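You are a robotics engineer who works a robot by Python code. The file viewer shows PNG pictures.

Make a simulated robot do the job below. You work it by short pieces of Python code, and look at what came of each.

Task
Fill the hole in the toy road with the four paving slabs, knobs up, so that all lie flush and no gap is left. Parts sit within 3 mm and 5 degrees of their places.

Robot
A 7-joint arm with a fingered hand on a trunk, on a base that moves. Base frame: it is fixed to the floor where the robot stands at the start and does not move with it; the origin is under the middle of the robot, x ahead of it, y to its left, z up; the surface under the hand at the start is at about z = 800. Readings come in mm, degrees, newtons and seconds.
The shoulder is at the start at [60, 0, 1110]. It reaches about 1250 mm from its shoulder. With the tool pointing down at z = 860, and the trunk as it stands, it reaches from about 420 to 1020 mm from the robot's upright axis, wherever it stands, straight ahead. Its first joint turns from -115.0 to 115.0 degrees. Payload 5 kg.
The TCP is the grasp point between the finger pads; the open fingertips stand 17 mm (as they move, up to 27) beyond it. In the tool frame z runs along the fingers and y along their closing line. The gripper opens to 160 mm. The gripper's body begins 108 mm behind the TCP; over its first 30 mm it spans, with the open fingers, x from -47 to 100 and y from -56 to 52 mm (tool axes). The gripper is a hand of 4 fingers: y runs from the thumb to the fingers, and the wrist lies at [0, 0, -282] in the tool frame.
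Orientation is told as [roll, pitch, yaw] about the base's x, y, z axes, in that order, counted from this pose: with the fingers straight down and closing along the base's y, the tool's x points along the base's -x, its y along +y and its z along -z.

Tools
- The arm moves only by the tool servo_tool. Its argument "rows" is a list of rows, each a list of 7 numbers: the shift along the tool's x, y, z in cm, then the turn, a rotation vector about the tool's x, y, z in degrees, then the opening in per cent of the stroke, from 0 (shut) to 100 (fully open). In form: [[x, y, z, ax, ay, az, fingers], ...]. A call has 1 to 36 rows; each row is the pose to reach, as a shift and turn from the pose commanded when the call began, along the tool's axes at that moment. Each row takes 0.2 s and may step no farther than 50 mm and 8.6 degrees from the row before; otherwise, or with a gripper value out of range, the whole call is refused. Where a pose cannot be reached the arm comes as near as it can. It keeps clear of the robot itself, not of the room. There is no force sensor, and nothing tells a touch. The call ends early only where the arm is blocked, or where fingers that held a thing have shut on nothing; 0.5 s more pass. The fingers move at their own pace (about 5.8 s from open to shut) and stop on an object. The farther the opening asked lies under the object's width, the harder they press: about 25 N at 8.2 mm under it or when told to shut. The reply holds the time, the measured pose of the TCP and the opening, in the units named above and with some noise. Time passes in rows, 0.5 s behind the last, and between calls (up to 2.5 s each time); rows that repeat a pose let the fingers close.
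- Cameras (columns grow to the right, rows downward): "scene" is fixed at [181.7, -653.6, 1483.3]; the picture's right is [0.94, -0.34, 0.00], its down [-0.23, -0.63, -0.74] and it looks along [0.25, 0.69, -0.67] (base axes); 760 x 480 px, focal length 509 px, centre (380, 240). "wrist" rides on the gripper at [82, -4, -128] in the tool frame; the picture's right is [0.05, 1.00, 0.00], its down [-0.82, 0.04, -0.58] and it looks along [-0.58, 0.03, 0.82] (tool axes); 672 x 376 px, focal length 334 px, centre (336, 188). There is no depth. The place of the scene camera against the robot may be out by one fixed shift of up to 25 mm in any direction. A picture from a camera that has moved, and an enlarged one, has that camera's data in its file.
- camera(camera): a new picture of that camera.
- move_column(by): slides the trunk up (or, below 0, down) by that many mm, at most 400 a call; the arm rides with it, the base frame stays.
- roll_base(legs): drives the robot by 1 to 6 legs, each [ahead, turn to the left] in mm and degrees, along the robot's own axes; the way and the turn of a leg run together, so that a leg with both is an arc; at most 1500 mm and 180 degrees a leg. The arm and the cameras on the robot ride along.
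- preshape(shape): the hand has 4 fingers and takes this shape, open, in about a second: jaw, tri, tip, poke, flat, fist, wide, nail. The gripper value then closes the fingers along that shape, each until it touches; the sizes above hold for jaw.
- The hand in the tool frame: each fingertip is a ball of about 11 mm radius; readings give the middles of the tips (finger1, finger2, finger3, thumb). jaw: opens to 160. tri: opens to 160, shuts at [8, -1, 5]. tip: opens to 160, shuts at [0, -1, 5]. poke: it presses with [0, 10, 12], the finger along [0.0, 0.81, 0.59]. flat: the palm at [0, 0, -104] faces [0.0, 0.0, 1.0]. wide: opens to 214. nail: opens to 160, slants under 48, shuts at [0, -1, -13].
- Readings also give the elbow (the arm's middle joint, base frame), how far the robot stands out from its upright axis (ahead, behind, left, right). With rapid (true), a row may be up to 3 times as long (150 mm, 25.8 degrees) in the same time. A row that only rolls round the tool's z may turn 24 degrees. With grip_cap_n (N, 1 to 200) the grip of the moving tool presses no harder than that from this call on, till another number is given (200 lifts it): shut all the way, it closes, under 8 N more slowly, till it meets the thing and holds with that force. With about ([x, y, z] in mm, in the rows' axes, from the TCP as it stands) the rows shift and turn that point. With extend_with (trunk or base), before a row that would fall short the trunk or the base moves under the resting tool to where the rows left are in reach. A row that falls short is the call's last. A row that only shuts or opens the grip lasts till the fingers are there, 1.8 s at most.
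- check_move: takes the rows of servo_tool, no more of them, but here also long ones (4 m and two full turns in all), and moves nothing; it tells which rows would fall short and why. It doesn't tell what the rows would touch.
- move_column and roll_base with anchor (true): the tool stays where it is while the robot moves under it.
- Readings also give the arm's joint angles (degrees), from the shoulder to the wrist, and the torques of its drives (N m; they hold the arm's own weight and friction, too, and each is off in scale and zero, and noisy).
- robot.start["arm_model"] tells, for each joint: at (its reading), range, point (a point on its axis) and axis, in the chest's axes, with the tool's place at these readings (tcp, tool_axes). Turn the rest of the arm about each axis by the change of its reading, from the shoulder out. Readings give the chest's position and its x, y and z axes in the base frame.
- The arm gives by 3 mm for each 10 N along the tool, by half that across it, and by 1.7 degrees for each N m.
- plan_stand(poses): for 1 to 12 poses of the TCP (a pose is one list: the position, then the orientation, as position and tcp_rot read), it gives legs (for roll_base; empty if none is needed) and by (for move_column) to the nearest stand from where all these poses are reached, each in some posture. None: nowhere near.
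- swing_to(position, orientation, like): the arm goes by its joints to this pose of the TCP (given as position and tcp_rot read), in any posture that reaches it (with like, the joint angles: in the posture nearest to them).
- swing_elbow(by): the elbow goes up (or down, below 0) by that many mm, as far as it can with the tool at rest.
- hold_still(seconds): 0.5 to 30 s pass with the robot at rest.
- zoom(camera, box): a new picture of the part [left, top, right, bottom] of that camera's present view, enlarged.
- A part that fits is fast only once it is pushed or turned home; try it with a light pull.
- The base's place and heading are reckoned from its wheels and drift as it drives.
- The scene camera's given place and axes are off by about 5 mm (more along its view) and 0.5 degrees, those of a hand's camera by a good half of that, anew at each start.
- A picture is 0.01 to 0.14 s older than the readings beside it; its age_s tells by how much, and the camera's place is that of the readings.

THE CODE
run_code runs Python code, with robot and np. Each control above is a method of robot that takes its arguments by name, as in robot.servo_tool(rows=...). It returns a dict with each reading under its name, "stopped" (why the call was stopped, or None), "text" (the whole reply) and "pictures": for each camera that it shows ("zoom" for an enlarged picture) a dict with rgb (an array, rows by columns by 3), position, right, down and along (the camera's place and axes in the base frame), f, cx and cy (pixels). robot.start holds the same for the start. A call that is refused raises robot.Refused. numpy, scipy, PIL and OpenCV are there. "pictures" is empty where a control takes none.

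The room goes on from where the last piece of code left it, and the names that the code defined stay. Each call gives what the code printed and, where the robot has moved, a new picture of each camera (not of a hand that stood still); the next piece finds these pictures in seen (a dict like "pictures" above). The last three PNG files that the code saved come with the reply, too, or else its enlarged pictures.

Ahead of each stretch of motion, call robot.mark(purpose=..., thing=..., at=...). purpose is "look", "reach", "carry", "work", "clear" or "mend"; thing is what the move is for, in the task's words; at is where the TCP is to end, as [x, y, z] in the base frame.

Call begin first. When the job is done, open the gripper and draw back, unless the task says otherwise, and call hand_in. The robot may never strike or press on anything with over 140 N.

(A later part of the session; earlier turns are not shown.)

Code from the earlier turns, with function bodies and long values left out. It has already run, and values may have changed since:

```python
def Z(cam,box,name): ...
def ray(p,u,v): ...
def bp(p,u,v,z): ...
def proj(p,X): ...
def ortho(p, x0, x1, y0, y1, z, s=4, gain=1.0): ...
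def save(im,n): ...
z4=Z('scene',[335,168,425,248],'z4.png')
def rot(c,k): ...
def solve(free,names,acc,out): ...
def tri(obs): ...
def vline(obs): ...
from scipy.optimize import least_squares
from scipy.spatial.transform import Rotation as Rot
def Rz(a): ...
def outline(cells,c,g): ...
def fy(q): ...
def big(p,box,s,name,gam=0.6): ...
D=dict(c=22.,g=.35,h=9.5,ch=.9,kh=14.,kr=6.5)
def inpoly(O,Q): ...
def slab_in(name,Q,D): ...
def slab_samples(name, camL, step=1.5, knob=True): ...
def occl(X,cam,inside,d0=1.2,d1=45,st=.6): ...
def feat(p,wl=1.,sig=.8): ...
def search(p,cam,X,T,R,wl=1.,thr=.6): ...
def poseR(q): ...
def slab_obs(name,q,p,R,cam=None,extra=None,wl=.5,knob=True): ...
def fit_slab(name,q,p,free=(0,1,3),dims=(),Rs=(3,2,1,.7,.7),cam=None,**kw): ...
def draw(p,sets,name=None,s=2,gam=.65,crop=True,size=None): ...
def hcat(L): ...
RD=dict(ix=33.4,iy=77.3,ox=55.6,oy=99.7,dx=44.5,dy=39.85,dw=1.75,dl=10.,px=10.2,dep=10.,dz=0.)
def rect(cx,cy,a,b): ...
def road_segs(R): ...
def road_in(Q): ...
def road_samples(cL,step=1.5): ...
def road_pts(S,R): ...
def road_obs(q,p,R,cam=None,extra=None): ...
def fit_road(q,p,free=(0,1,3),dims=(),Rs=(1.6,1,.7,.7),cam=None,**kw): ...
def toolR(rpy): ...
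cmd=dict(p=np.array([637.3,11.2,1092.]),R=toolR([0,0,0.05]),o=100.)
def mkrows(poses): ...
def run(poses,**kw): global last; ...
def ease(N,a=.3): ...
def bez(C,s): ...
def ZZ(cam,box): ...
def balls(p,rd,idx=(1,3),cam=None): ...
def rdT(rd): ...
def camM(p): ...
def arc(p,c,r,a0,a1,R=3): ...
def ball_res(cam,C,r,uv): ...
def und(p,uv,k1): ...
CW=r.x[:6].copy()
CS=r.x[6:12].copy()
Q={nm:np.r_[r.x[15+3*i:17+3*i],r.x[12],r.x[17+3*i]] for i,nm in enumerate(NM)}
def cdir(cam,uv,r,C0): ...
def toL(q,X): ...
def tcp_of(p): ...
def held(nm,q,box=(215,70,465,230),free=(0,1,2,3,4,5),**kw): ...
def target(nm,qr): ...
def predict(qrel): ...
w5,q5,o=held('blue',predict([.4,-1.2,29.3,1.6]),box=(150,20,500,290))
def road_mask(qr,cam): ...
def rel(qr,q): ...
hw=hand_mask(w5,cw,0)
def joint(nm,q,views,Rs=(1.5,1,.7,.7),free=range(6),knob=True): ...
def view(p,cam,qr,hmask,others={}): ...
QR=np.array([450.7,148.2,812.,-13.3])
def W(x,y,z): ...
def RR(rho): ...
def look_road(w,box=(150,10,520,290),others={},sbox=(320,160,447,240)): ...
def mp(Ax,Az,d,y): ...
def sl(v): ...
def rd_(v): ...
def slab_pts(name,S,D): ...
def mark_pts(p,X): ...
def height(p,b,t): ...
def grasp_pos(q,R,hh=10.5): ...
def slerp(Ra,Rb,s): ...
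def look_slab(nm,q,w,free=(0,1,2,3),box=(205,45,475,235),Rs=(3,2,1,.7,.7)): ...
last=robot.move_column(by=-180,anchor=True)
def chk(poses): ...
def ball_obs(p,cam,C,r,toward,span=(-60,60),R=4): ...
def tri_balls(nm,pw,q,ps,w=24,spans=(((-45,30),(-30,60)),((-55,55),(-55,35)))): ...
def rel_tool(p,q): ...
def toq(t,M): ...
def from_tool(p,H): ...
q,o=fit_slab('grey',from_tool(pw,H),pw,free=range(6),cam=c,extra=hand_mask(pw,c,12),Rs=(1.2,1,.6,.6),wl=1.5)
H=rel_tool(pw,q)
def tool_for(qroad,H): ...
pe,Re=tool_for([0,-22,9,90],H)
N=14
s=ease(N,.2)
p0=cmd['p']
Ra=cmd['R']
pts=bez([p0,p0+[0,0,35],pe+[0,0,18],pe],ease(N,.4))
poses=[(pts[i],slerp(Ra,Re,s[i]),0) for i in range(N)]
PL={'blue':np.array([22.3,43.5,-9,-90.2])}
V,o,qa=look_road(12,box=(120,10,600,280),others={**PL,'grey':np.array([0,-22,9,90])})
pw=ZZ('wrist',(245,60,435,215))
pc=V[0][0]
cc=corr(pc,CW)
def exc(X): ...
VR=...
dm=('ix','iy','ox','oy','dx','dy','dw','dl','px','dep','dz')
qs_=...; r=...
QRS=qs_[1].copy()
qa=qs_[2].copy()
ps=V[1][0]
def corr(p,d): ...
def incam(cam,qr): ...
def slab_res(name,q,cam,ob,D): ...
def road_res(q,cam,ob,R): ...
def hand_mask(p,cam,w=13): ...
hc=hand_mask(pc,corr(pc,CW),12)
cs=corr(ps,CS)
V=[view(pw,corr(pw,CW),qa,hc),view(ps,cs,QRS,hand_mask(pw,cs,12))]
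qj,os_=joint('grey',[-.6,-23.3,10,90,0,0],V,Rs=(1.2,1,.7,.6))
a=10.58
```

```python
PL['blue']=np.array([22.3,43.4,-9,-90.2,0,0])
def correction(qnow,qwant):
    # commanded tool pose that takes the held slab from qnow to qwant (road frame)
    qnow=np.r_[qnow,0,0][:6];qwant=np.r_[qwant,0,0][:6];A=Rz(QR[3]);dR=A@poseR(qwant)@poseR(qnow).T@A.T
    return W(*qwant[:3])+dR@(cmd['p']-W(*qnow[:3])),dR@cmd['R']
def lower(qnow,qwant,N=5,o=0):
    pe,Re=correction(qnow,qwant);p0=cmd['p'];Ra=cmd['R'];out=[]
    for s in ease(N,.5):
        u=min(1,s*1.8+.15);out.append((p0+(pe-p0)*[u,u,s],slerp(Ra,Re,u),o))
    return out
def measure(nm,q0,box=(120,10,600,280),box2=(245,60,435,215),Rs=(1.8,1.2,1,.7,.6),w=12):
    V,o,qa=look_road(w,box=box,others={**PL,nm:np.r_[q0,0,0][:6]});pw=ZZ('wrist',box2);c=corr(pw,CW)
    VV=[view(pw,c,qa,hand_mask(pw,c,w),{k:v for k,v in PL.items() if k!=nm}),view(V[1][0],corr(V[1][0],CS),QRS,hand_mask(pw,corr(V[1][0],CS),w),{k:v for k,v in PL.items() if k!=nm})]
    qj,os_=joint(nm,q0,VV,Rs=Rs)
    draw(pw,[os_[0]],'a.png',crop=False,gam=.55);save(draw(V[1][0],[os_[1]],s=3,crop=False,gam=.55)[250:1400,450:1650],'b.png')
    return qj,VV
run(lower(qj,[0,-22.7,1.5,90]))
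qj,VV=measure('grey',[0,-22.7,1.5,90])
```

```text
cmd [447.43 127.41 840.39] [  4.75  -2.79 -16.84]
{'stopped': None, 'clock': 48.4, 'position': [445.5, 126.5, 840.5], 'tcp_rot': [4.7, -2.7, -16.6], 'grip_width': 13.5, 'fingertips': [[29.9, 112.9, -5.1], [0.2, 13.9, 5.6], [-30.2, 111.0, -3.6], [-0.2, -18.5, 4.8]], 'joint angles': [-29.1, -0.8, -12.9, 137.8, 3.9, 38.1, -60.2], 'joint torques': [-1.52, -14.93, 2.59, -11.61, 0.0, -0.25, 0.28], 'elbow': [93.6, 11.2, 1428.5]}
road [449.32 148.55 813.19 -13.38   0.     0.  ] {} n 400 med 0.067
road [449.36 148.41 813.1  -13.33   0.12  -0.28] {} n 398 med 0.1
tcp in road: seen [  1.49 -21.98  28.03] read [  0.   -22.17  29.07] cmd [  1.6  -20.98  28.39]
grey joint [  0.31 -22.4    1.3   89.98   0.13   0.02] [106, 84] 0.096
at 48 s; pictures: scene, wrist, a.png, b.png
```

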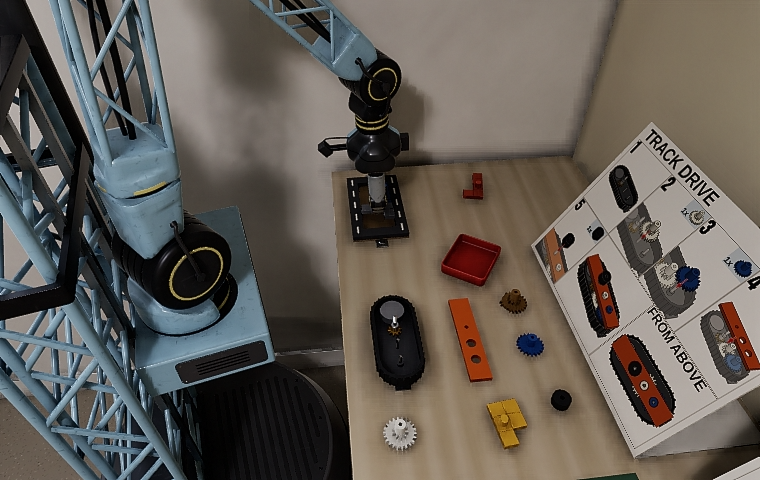

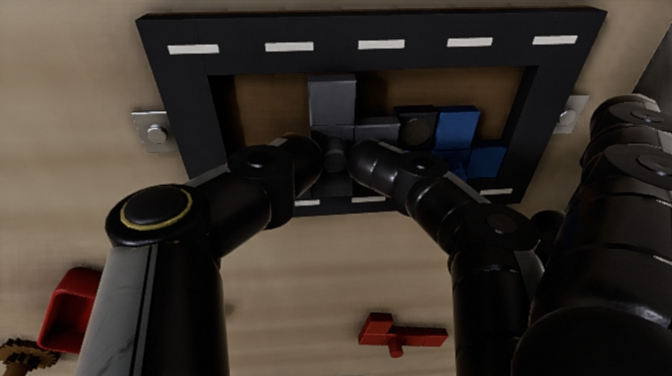

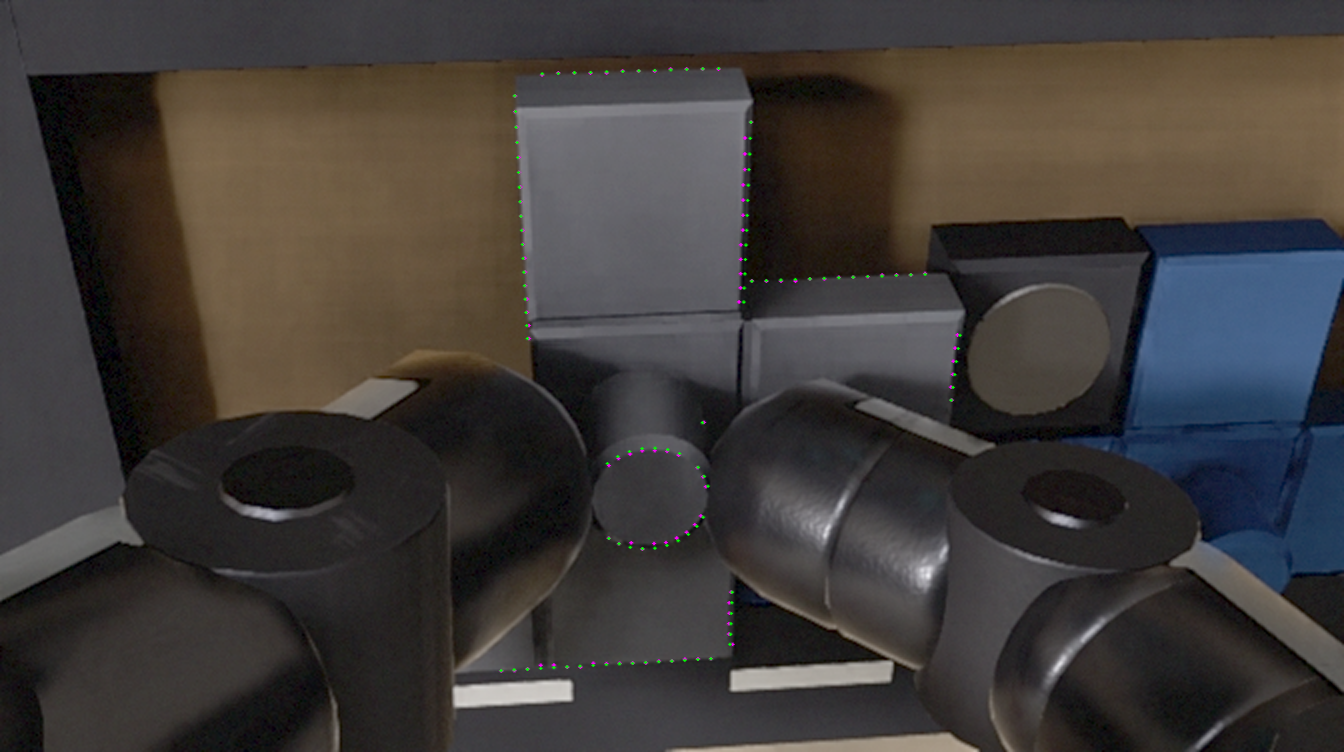

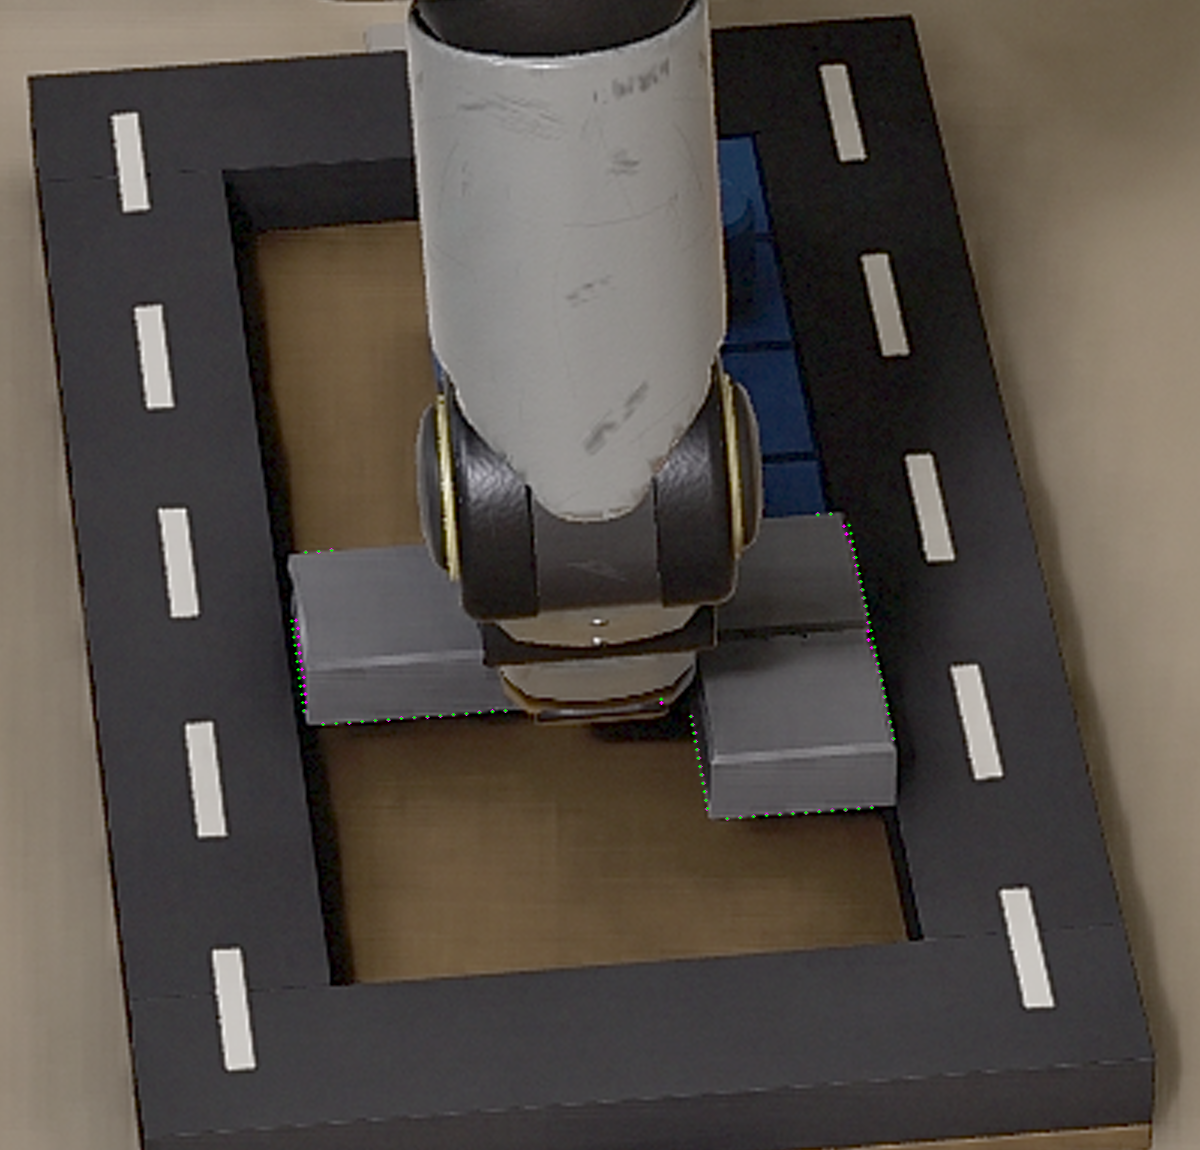

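```python
run([(*correction(qj,[x,y,z,90]),0) for x,y,z in[(0,-22.4,.6),(0,-22.4,-.8),(0,-22.4,-2.8),(0,-22.3,-5),(0,-22.1,-7.2),(0,-21.9,-8.6)]])
qj,VV=measure('grey',[0,-21.9,-8.6,90])
```

```text
cmd [447.25 128.04 830.49] [  4.62  -2.82 -16.82]
{'stopped': None, 'clock': 49.9, 'position': [446.8, 125.4, 832.1], 'tcp_rot': [4.7, -2.7, -16.6], 'grip_width': 13.5, 'fingertips': [[29.9, 112.9, -5.1], [0.2, 13.9, 5.6], [-30.2, 111.0, -3.6], [-0.2, -18.5, 4.8]], 'joint angles': [-29.1, 0.2, -12.9, 138.4, 4.4, 36.7, -60.7], 'joint torques': [-1.57, -14.63, 2.54, -11.28, 0.09, -0.34, 0.24], 'elbow': [102.4, 14.7, 1430.6]}
road [450.51 148.86 813.1  -13.44   0.     0.  ] {} n 373 med 0.095
road [450.51 148.72 813.05 -13.36   0.23  -0.13] {} n 371 med 0.095
tcp in road: seen [  1.33 -21.85  18.84] read [  0.98 -21.48  19.8 ] cmd [  1.28 -20.42  18.49]
grey joint [ -0.04 -22.38  -7.82  89.7    0.39  -0.38] [87, 82] 0.094
at 50 s; pictures: scene, wrist, a.png, b.png
```

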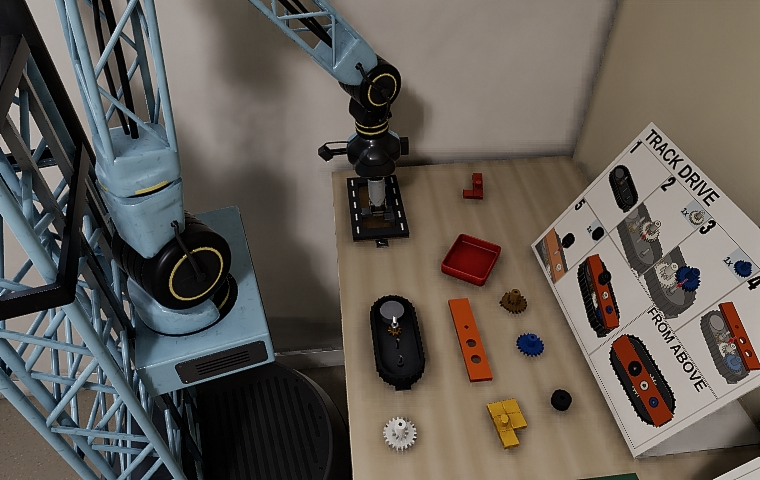

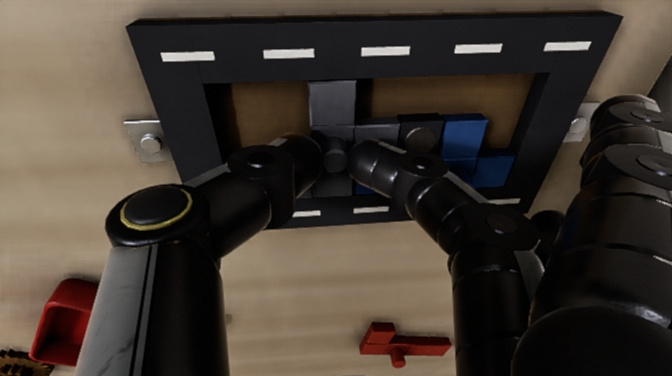

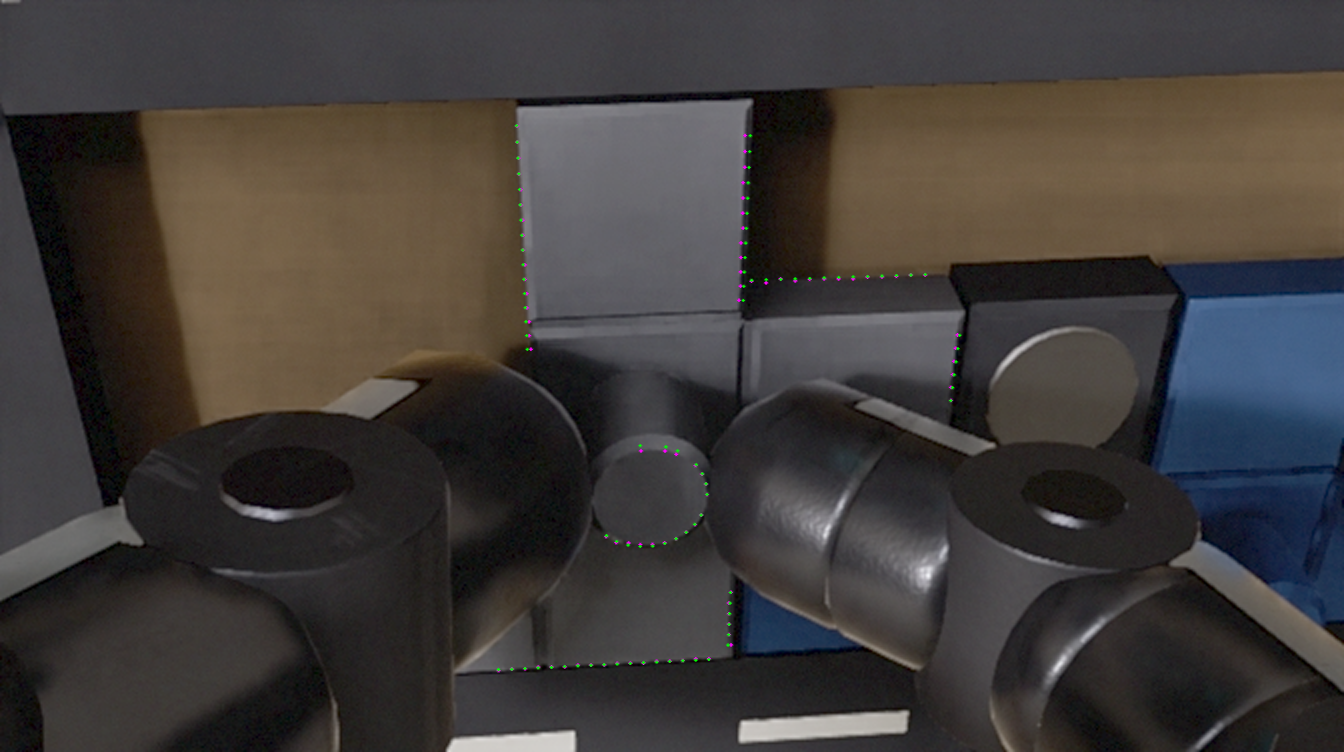

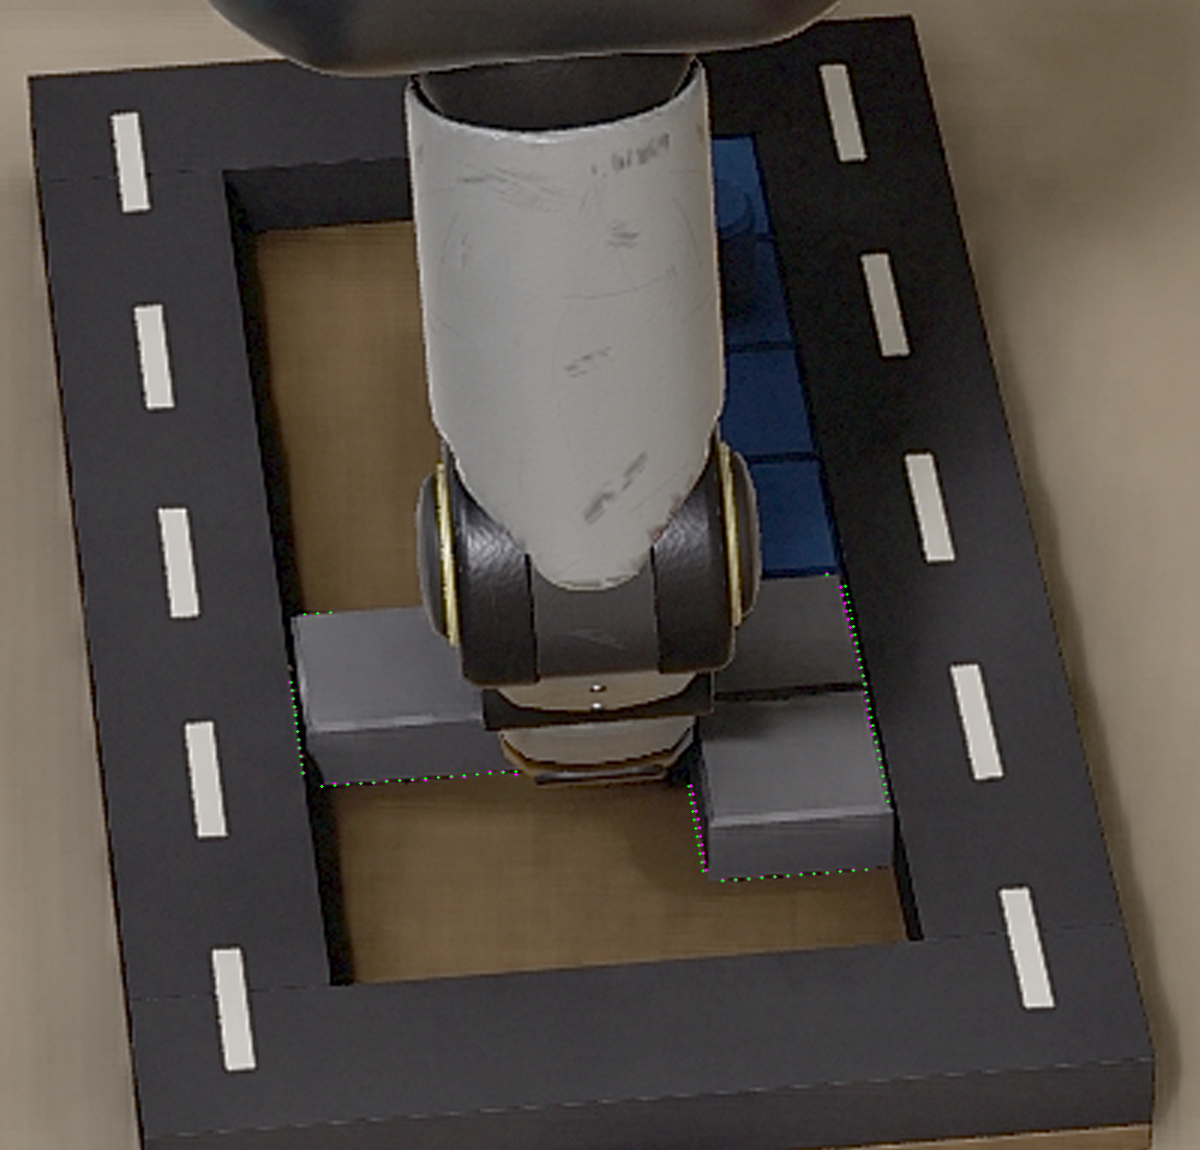

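```python
p1,R1=correction(qj,[0,-21.8,-8.8,qj[3],qj[4],qj[5]])
robot.mark(purpose='clear',thing='grey paving slab',at=(p1+[0,0,25]).round().tolist())
run([(p1,R1,0),(p1,R1,15)])
Rg=toolR([4,0,-85]);PP=np.array([.5,0,6.5]);pg=grasp_pos(Q['yellow'],Rg,11.5)+[0,0,.7]
qj,VV=measure('grey',[0,-21.9,-9,90],w=24);PL['grey']=qj
```

```text
cmd [447.42 128.59 829.51] [  4.62  -2.82 -16.82]
{'stopped': None, 'clock': 51.6, 'position': [446.0, 125.8, 830.2], 'tcp_rot': [4.7, -2.7, -16.6], 'grip_width': 24.8, 'fingertips': [[29.9, 112.9, -5.1], [-0.6, 22.3, 5.5], [-30.2, 111.0, -3.6], [0.6, -23.3, 4.4]], 'joint angles': [-29.1, 0.3, -12.8, 138.4, 4.5, 36.5, -60.8], 'joint torques': [-1.61, -15.09, 2.54, -10.94, -0.03, -0.25, 0.33], 'elbow': [104.4, 11.2, 1427.4]}
road [449.31 148.5  811.98 -13.34   0.     0.  ] {} n 405 med 0.093
road [449.32 148.4  811.94 -13.29   0.13  -0.19] {} n 405 med 0.092
tcp in road: seen [  1.48 -21.61  17.47] read [  0.06 -21.79  17.35] cmd [  1.32 -19.84  17.51]
grey joint [ -0.29 -21.36  -8.15  90.94   3.04  -1.2 ] [101, 62] 0.143
at 52 s; pictures: scene, wrist, a.png, b.png
```

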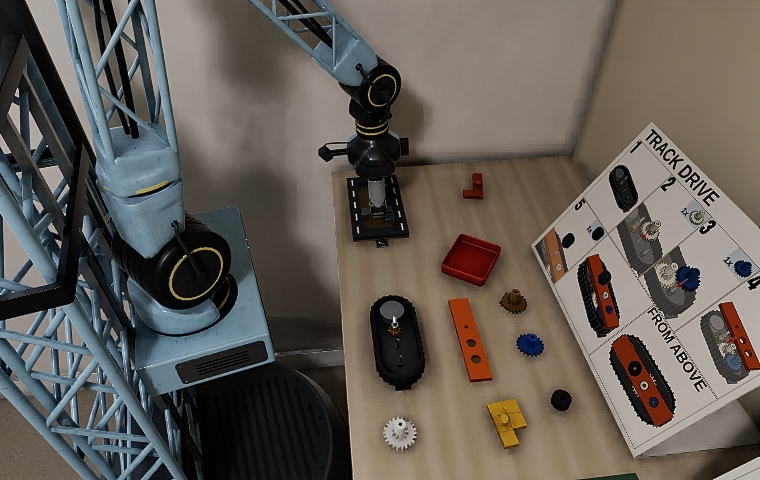

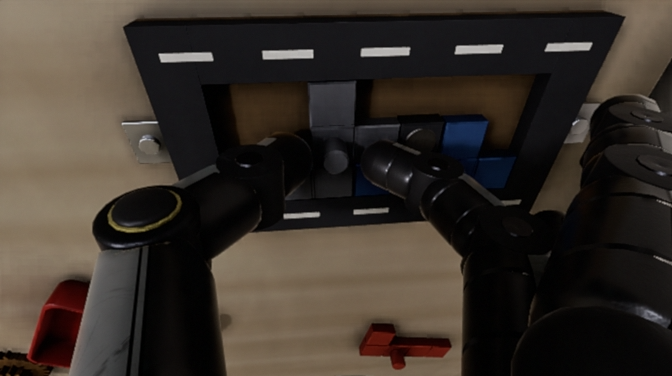

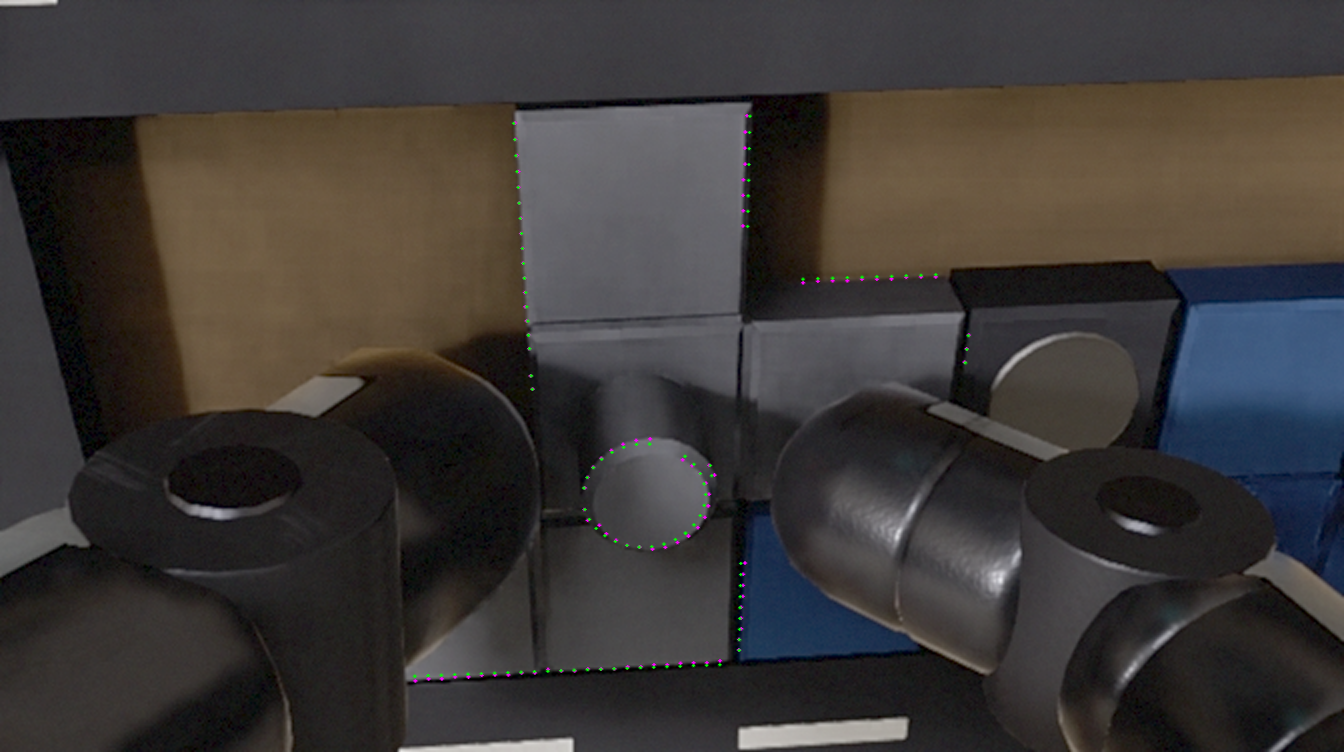

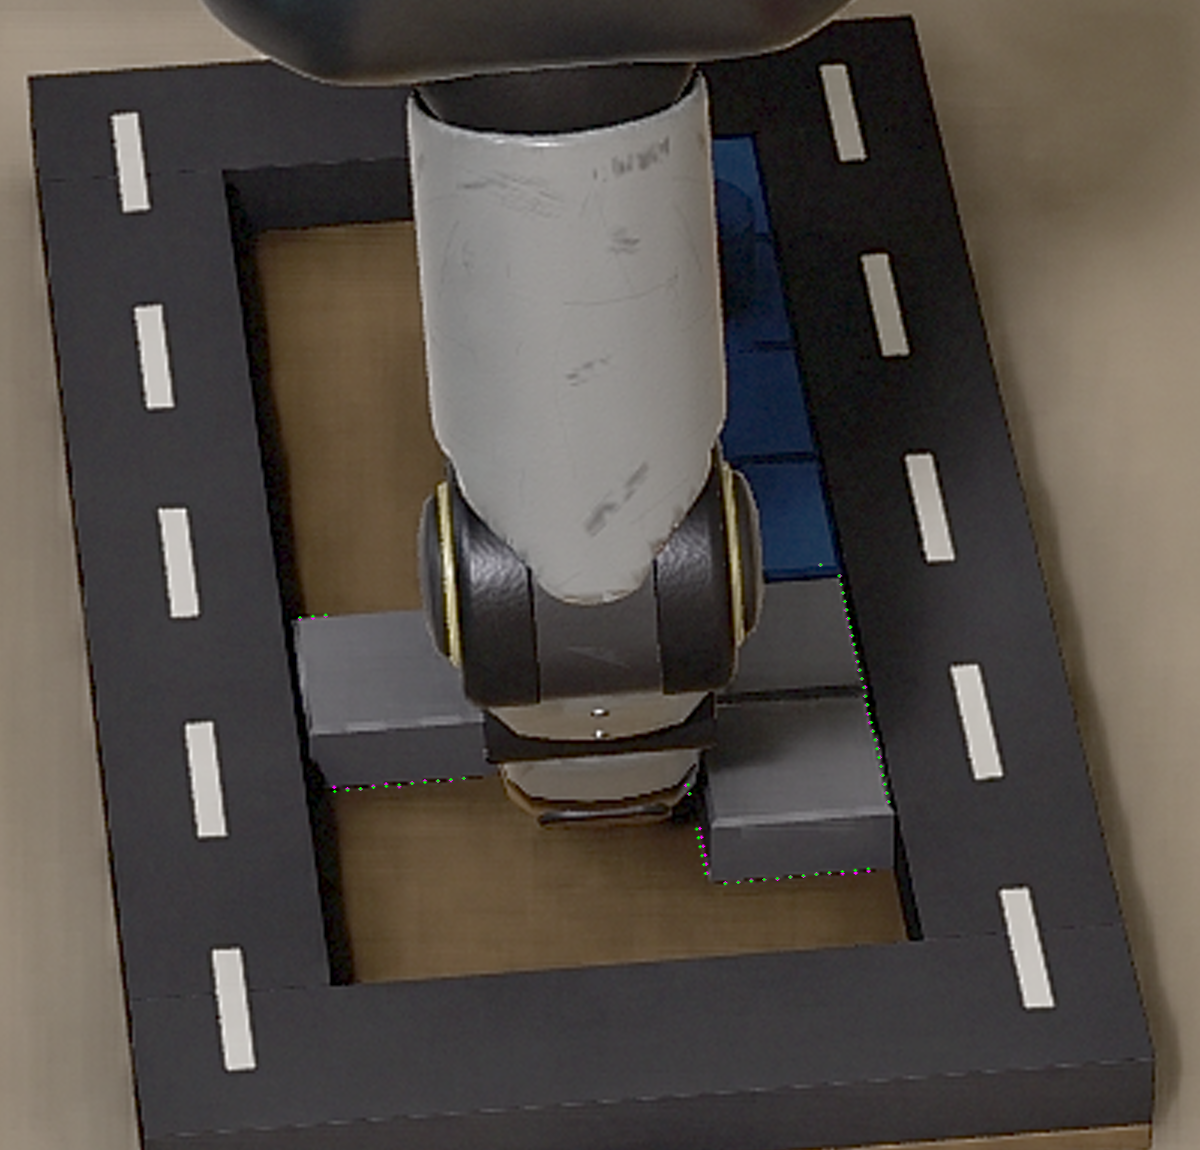

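```python
robot.mark(purpose='reach',thing='yellow paving slab',at=pg.round().tolist())
def travel(pe,Re,N,up0,up1,o,lift=16,mid=None):
    p0=cmd['p'];Ra=cmd['R'];pre=[(p0+[0,0,lift*f],Ra,o) for f in(.25,1)]
    u=(np.arange(N*20)+.5)/(N*20);v=.3+.7*np.sin(np.pi/2*np.minimum(1,u/.3))**2;v*=np.sin(np.pi/2*np.minimum(1,(1-u)/.45))**1.5;s=np.cumsum(v);s=(s/s[-1])[19::20]
    C=[p0+[0,0,lift],p0+[0,0,lift+up0]]+([mid] if mid is not None else [])+[pe+[0,0,up1],pe];pts=bez(C,s);sr=ease(N,.25)
    return pre+[(pts[i],Re(sr[i]) if callable(Re) else slerp(Ra,Re,sr[i]),o) for i in range(N)]
poses=travel(pg+[0,0,22],Rg,17,60,55,15,mid=[490,-120,890]);chk(poses);run(poses)
pw,q,o=look_slab('yellow',Q['yellow'],24,Rs=(5,3,2,1,.7));draw(pw,[o],'a.png',crop=False)
ps=ZZ('scene',(320,160,447,240));vs=view(ps,corr(ps,CS),QRS,None,{'blue':PL['blue']})
PL['grey'],os_=joint('grey',[0,-22,-9,90],[vs],free=(0,1,3),Rs=(1,.7,.6));draw(ps,os_,'b.png',crop=False);
```

```text
every row is in reach
fingertips at the last pose, as now bent (base frame): [[564.0, -339.0, 862.0], [477.0, -376.0, 845.0], [567.0, -398.0, 861.0], [431.0, -381.0, 843.0]]
cmd [ 454.99 -376.4   848.98] [  4.   0. -85.]
{'stopped': None, 'clock': 55.7, 'position': [455.0, -378.5, 849.5], 'tcp_rot': [3.9, 0.3, -84.8], 'grip_width': 23.3, 'fingertips': [[29.7, 124.4, -14.9], [-0.3, 22.2, 5.0], [-29.6, 124.5, -15.8], [0.6, -23.3, 4.4]], 'joint angles': [9.9, 17.7, -41.3, 117.7, 20.2, 48.5, -68.3], 'joint torques': [-1.86, -23.71, -0.68, -11.93, 0.17, -0.15, 0.23], 'elbow': [235.2, -63.7, 1394.7]}
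yellow [ 452.42 -376.69  798.12   -6.79    0.      0.  ] {} n 133 med 0.041
 tcp [ 453.99 -378.04  847.32] tcp-cmd [-1.   -1.65 -1.67] pinch point - knob foot [ 1.97 -0.78 33.72]
grey joint [ -0.14 -21.66  -9.    90.15   0.     0.  ] [161] 0.083
at 56 s; pictures: scene, wrist, a.png, b.png
```

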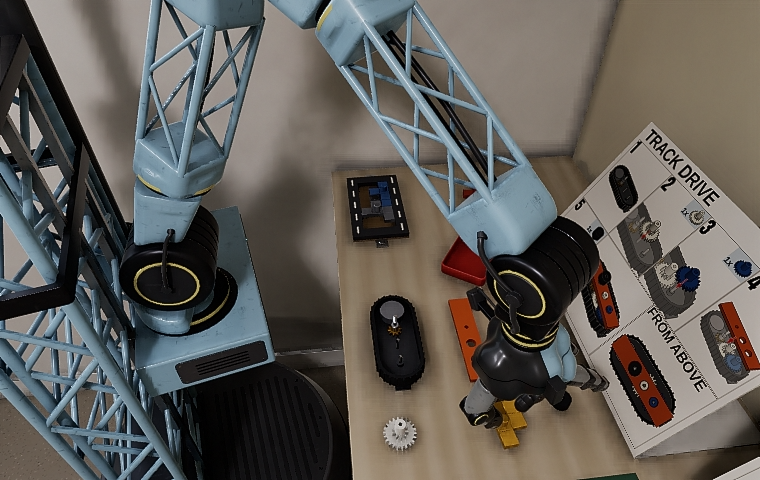

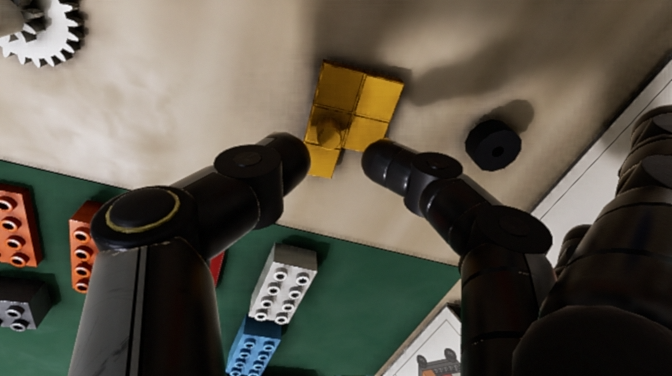

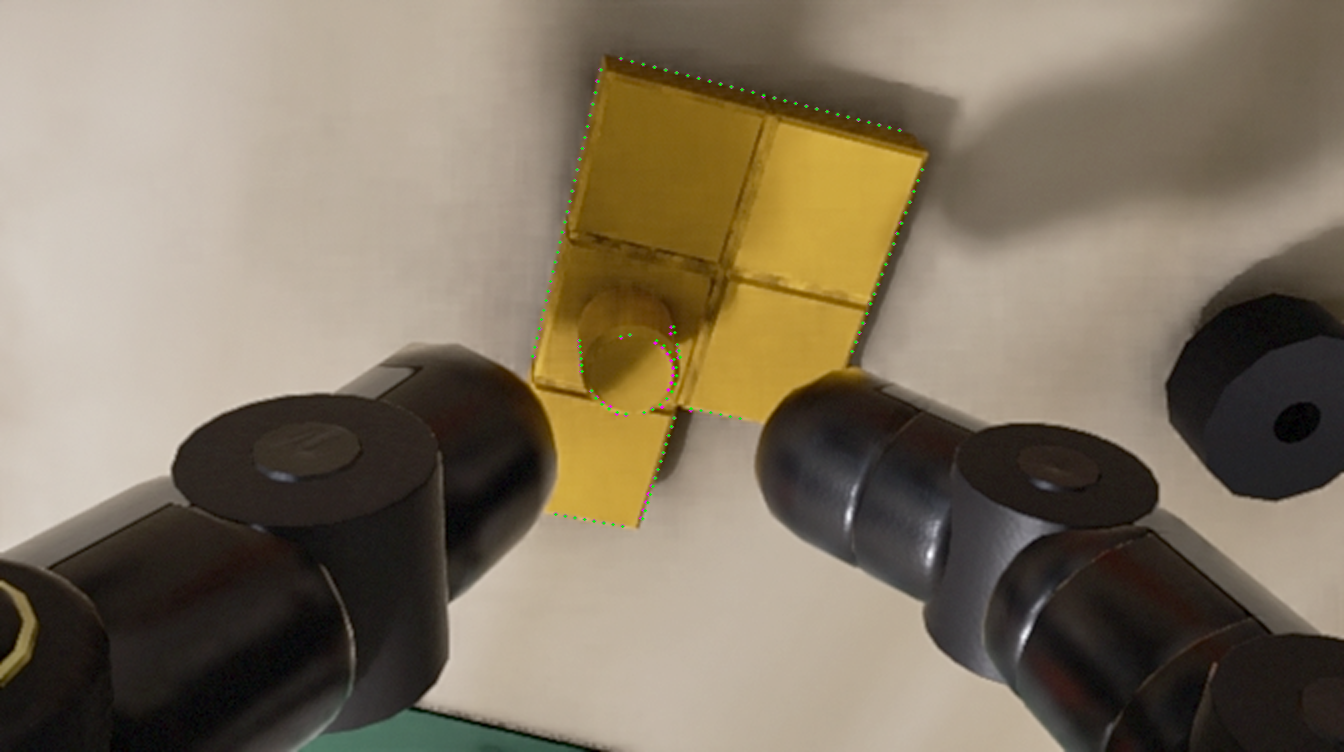

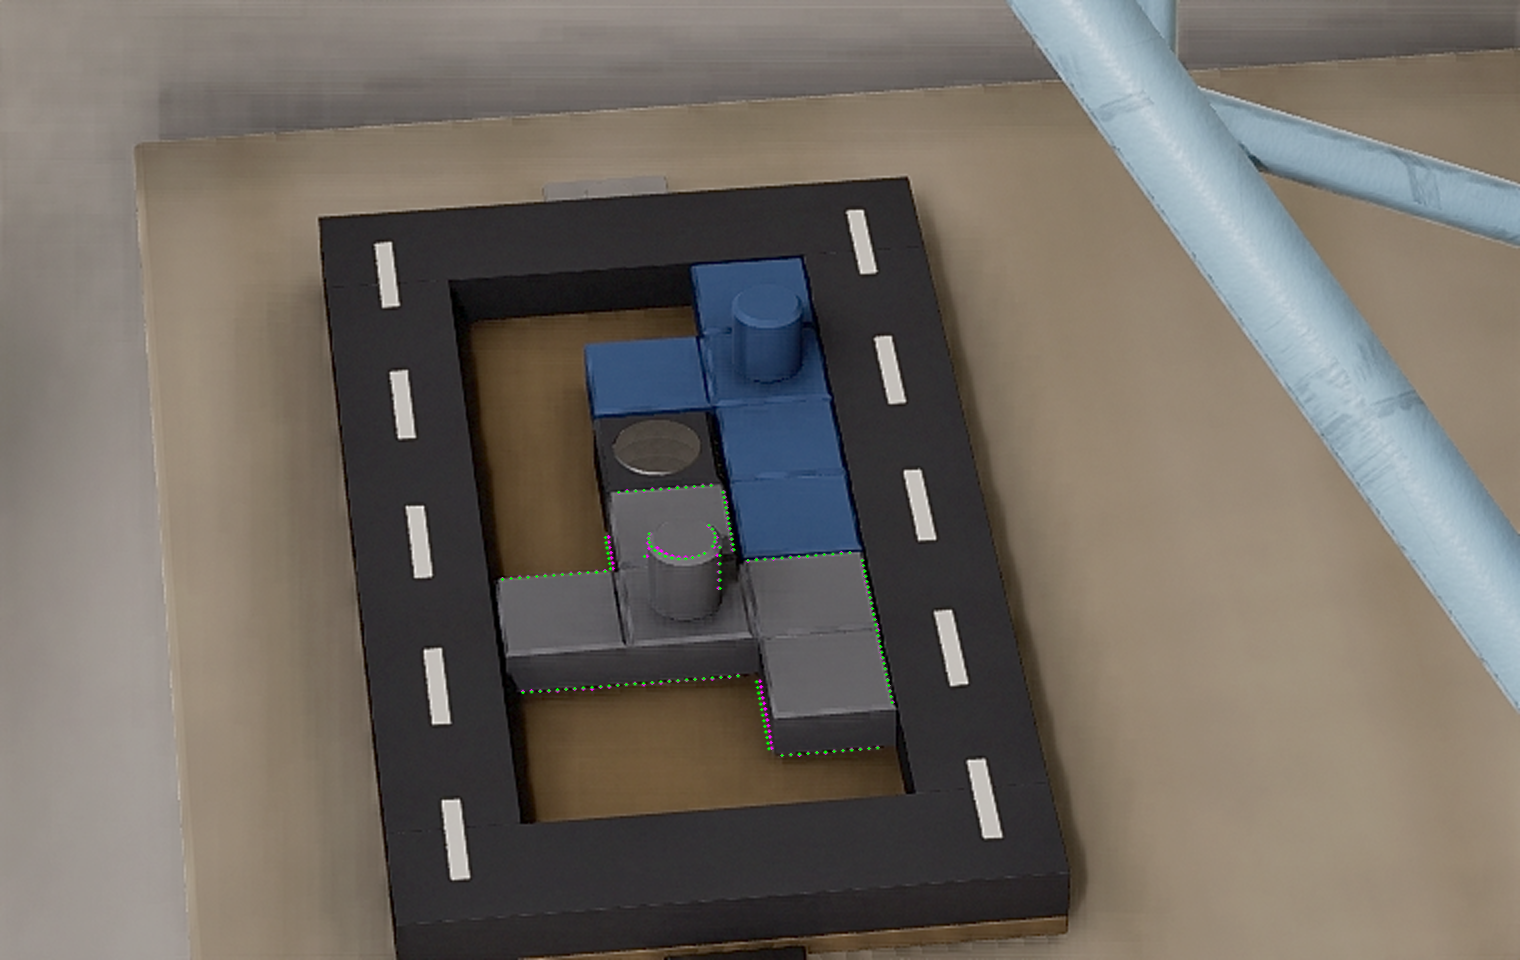

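```python
def pinch_err(pw,q):
    t,R=tcp_of(pw);return t+R@PP-q[:3]-poseR(q)@[0,0,9]
def descend(d,N=5,o=15):
    p0=cmd['p'];return [(p0+np.array(d)*[min(1,2*s+.2),min(1,2*s+.2),s],cmd['R'],o) for s in ease(N,.5)]
run(descend([0,0,12.3]-pinch_err(pw,q)))
pw,q,o=look_slab('yellow',q,24);draw(pw,[o],'a.png',crop=False)
ps=ZZ('scene',[450,380,577,460]);draw(ps,[],'b.png',crop=False);
```

```text
cmd [ 453.02 -375.62  827.57] [  4.   0. -85.]
{'stopped': None, 'clock': 57.2, 'position': [453.1, -378.6, 826.6], 'tcp_rot': [3.9, 0.2, -84.7], 'grip_width': 23.7, 'fingertips': [[29.7, 124.4, -14.9], [-0.3, 22.2, 5.0], [-29.6, 124.5, -15.8], [0.6, -23.3, 4.4]], 'joint angles': [11.2, 19.1, -40.1, 119.0, 21.9, 46.0, -70.1], 'joint torques': [-1.92, -24.06, -1.5, -10.85, -0.02, -0.1, 0.33], 'elbow': [246.6, -64.8, 1390.4]}
yellow [ 452.06 -376.28  799.48   -6.89    0.      0.  ] {} n 133 med 0.088
 tcp [ 452.04 -377.2   827.06] tcp-cmd [-0.98 -1.58 -0.51] pinch point - knob foot [ 0.38 -0.35 12.09]
at 57 s; pictures: scene, wrist, a.png, b.png
```

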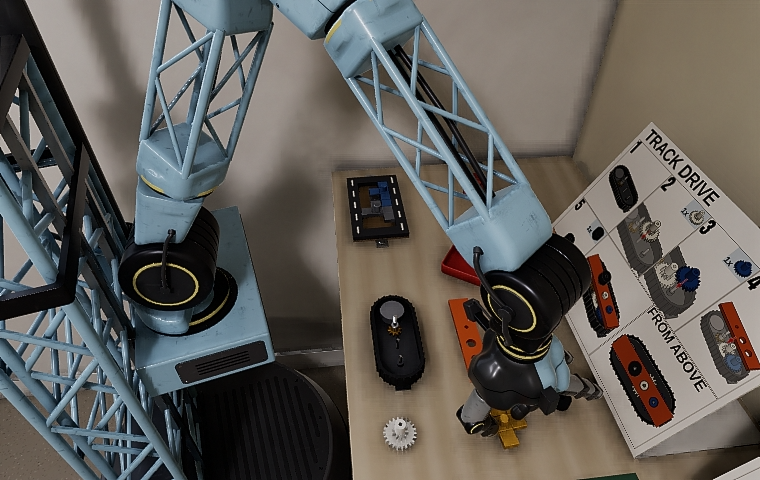

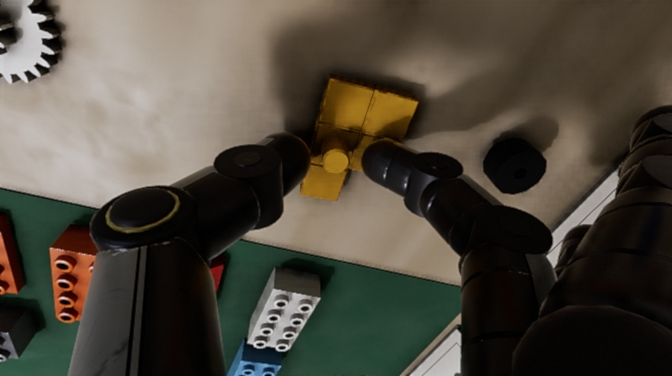

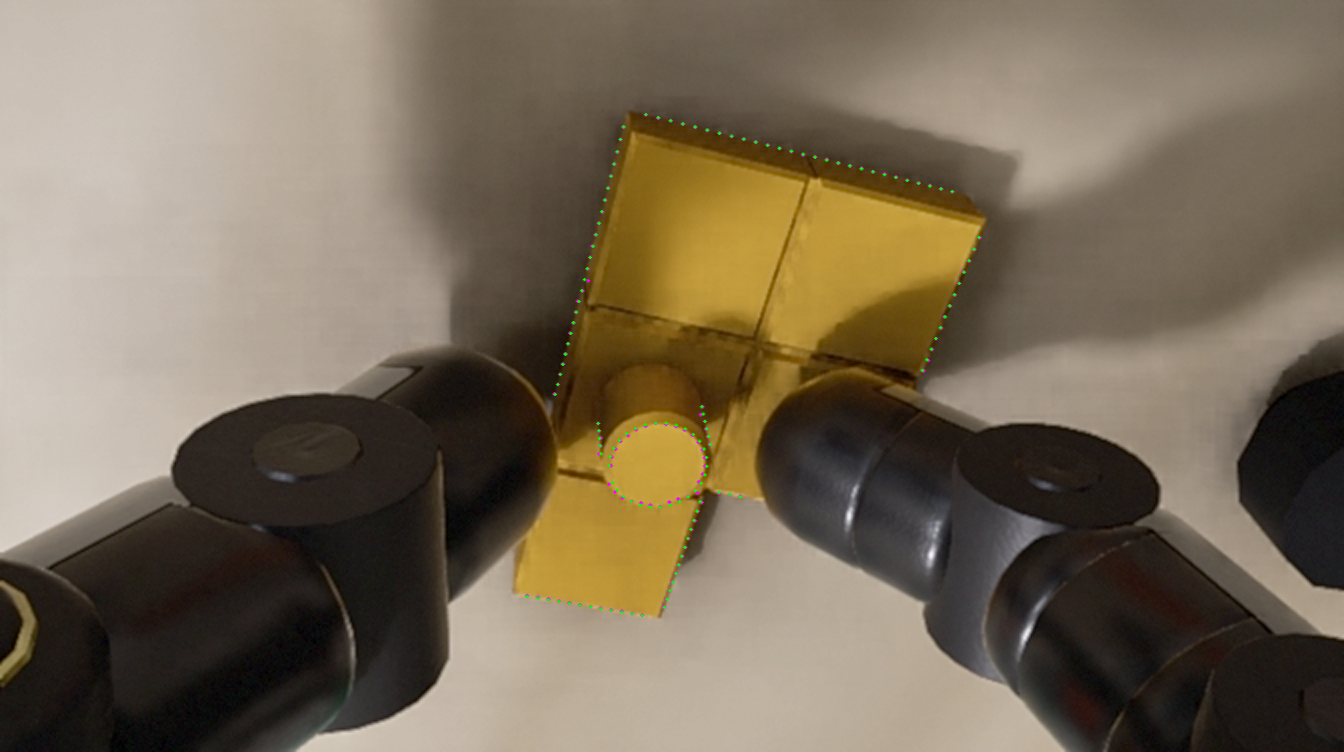

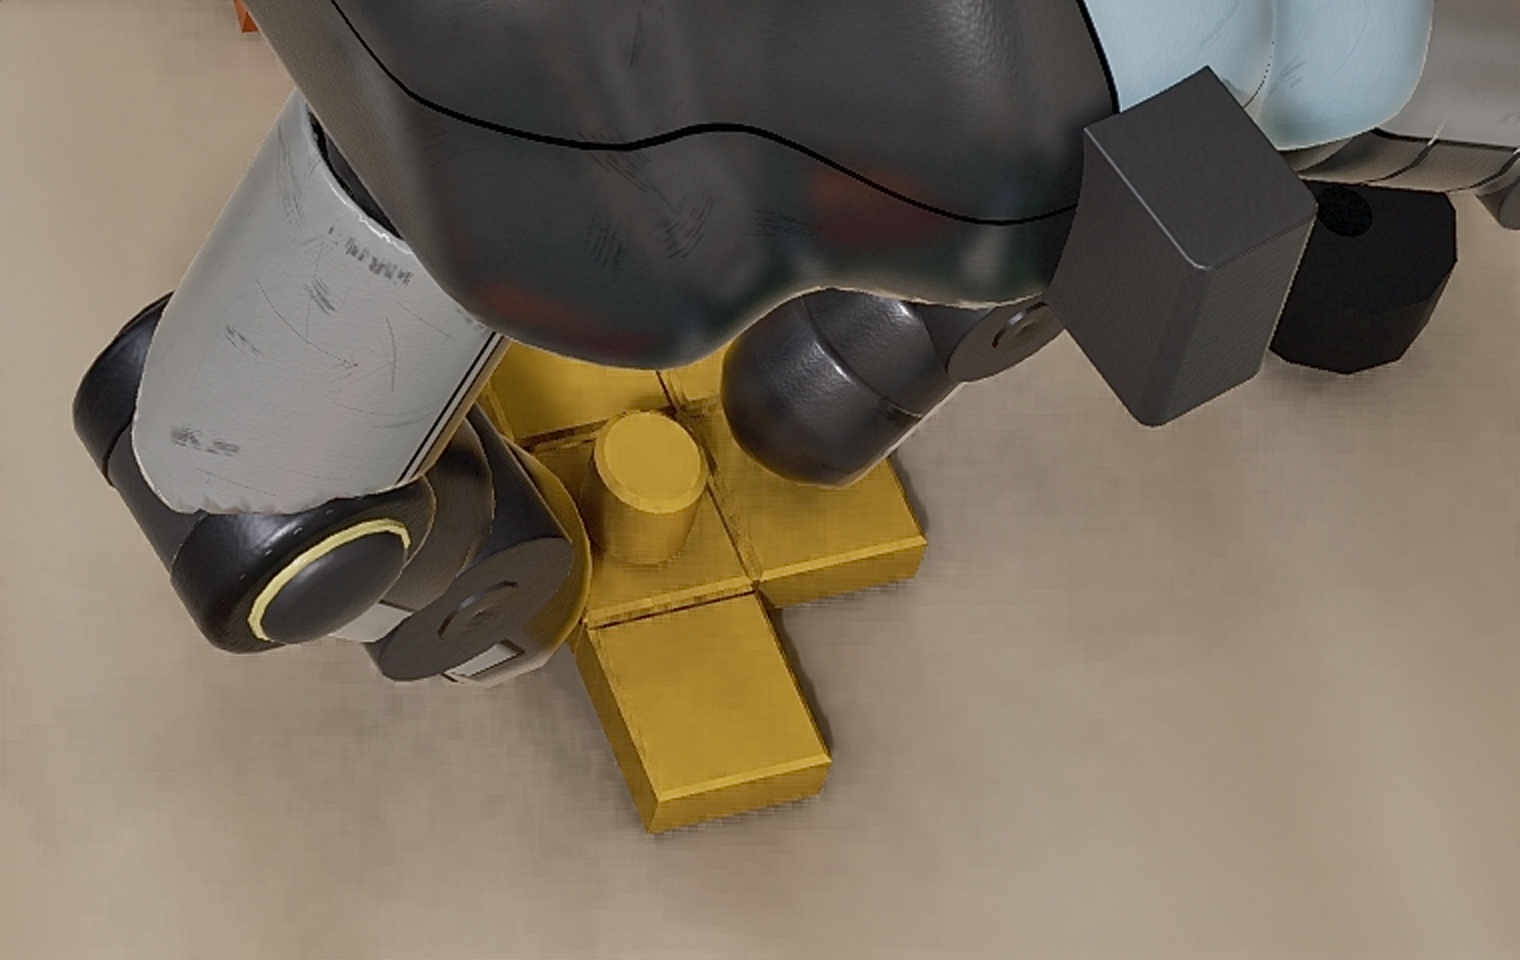

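```python
pg=cmd['p']+[-.2,.4,-.45]
run([(pg,Rg,12),(pg,Rg,0)],grip_cap_n=4)
pw,q,o=look_slab('yellow',q+[-1,0,0,0,0,0],12,free=range(6),box=(245,45,435,215),Rs=(2,1,.7,.7));H=rel_tool(pw,q);print(H[0]);draw(pw,[o],'c.png',crop=False)
robot.mark(purpose='carry',thing='yellow paving slab',at=W(0,-66,21).round().tolist())
run([(pg+[0,0,dz],Rg,0) for dz in(.6,2.5,6,9)])
pw,q,o=look_slab('yellow',q+[0,0,8.5,0,0,0],12,free=range(6),box=(245,45,435,215),Rs=(3,2,1,.7,.7));H=rel_tool(pw,q);print(H[0]);draw(pw,[o],'a.png',crop=False)
ps=ZZ('scene',[450,380,577,460]);draw(ps,[],'b.png',crop=False);
```

```text
cmd [ 452.82 -375.22  827.12] [  4.   0. -85.]
{'stopped': None, 'clock': 59.4, 'position': [452.6, -378.4, 826.7], 'tcp_rot': [3.9, 0.2, -84.7], 'grip_width': 8.5, 'fingertips': [[30.3, 114.5, -5.7], [0.6, 15.0, 6.0], [-30.0, 112.7, -5.9], [0.0, -16.9, 3.8]], 'joint angles': [11.2, 19.1, -40.1, 119.1, 21.9, 46.0, -70.1], 'joint torques': [-1.6, -23.42, -1.13, -11.32, 0.08, -0.09, 0.3], 'elbow': [245.2, -64.9, 1388.1]}
yellow [ 451.75 -376.24  799.65   -7.06    0.35    0.08] {} n 103 med 0.041
 tcp [ 451.56 -377.01  827.17] tcp-cmd [-1.27 -1.79  0.05] pinch point - knob foot [ 0.19 -0.15 12.04]
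[ 0.63457858 -1.65052402 27.47371586]
cmd [ 452.82 -375.22  836.12] [  4.   0. -85.]
{'stopped': None, 'clock': 60.6, 'position': [452.2, -376.9, 835.6], 'tcp_rot': [3.9, 0.2, -84.7], 'grip_width': 8.5, 'fingertips': [[30.1, 106.3, -0.5], [0.6, 15.0, 6.0], [-29.6, 104.5, -1.4], [0.0, -16.9, 3.8]], 'joint angles': [10.8, 18.4, -40.5, 118.7, 21.0, 46.9, -69.3], 'joint torques': [-1.2, -23.29, -0.97, -11.96, 0.13, -0.14, 0.25], 'elbow': [240.8, -62.9, 1393.7]}
yellow [ 454.03 -377.65  805.27   -6.65    2.17   -3.93] {} n 89 med 0.041
 tcp [ 453.39 -375.88  835.23] tcp-cmd [ 0.56 -0.66 -0.88] pinch point - knob foot [ 0.38  2.67 14.51]
[-1.9269008  -1.64016658 29.91451642]
at 61 s; pictures: scene, wrist, c.png, a.png, b.png
```

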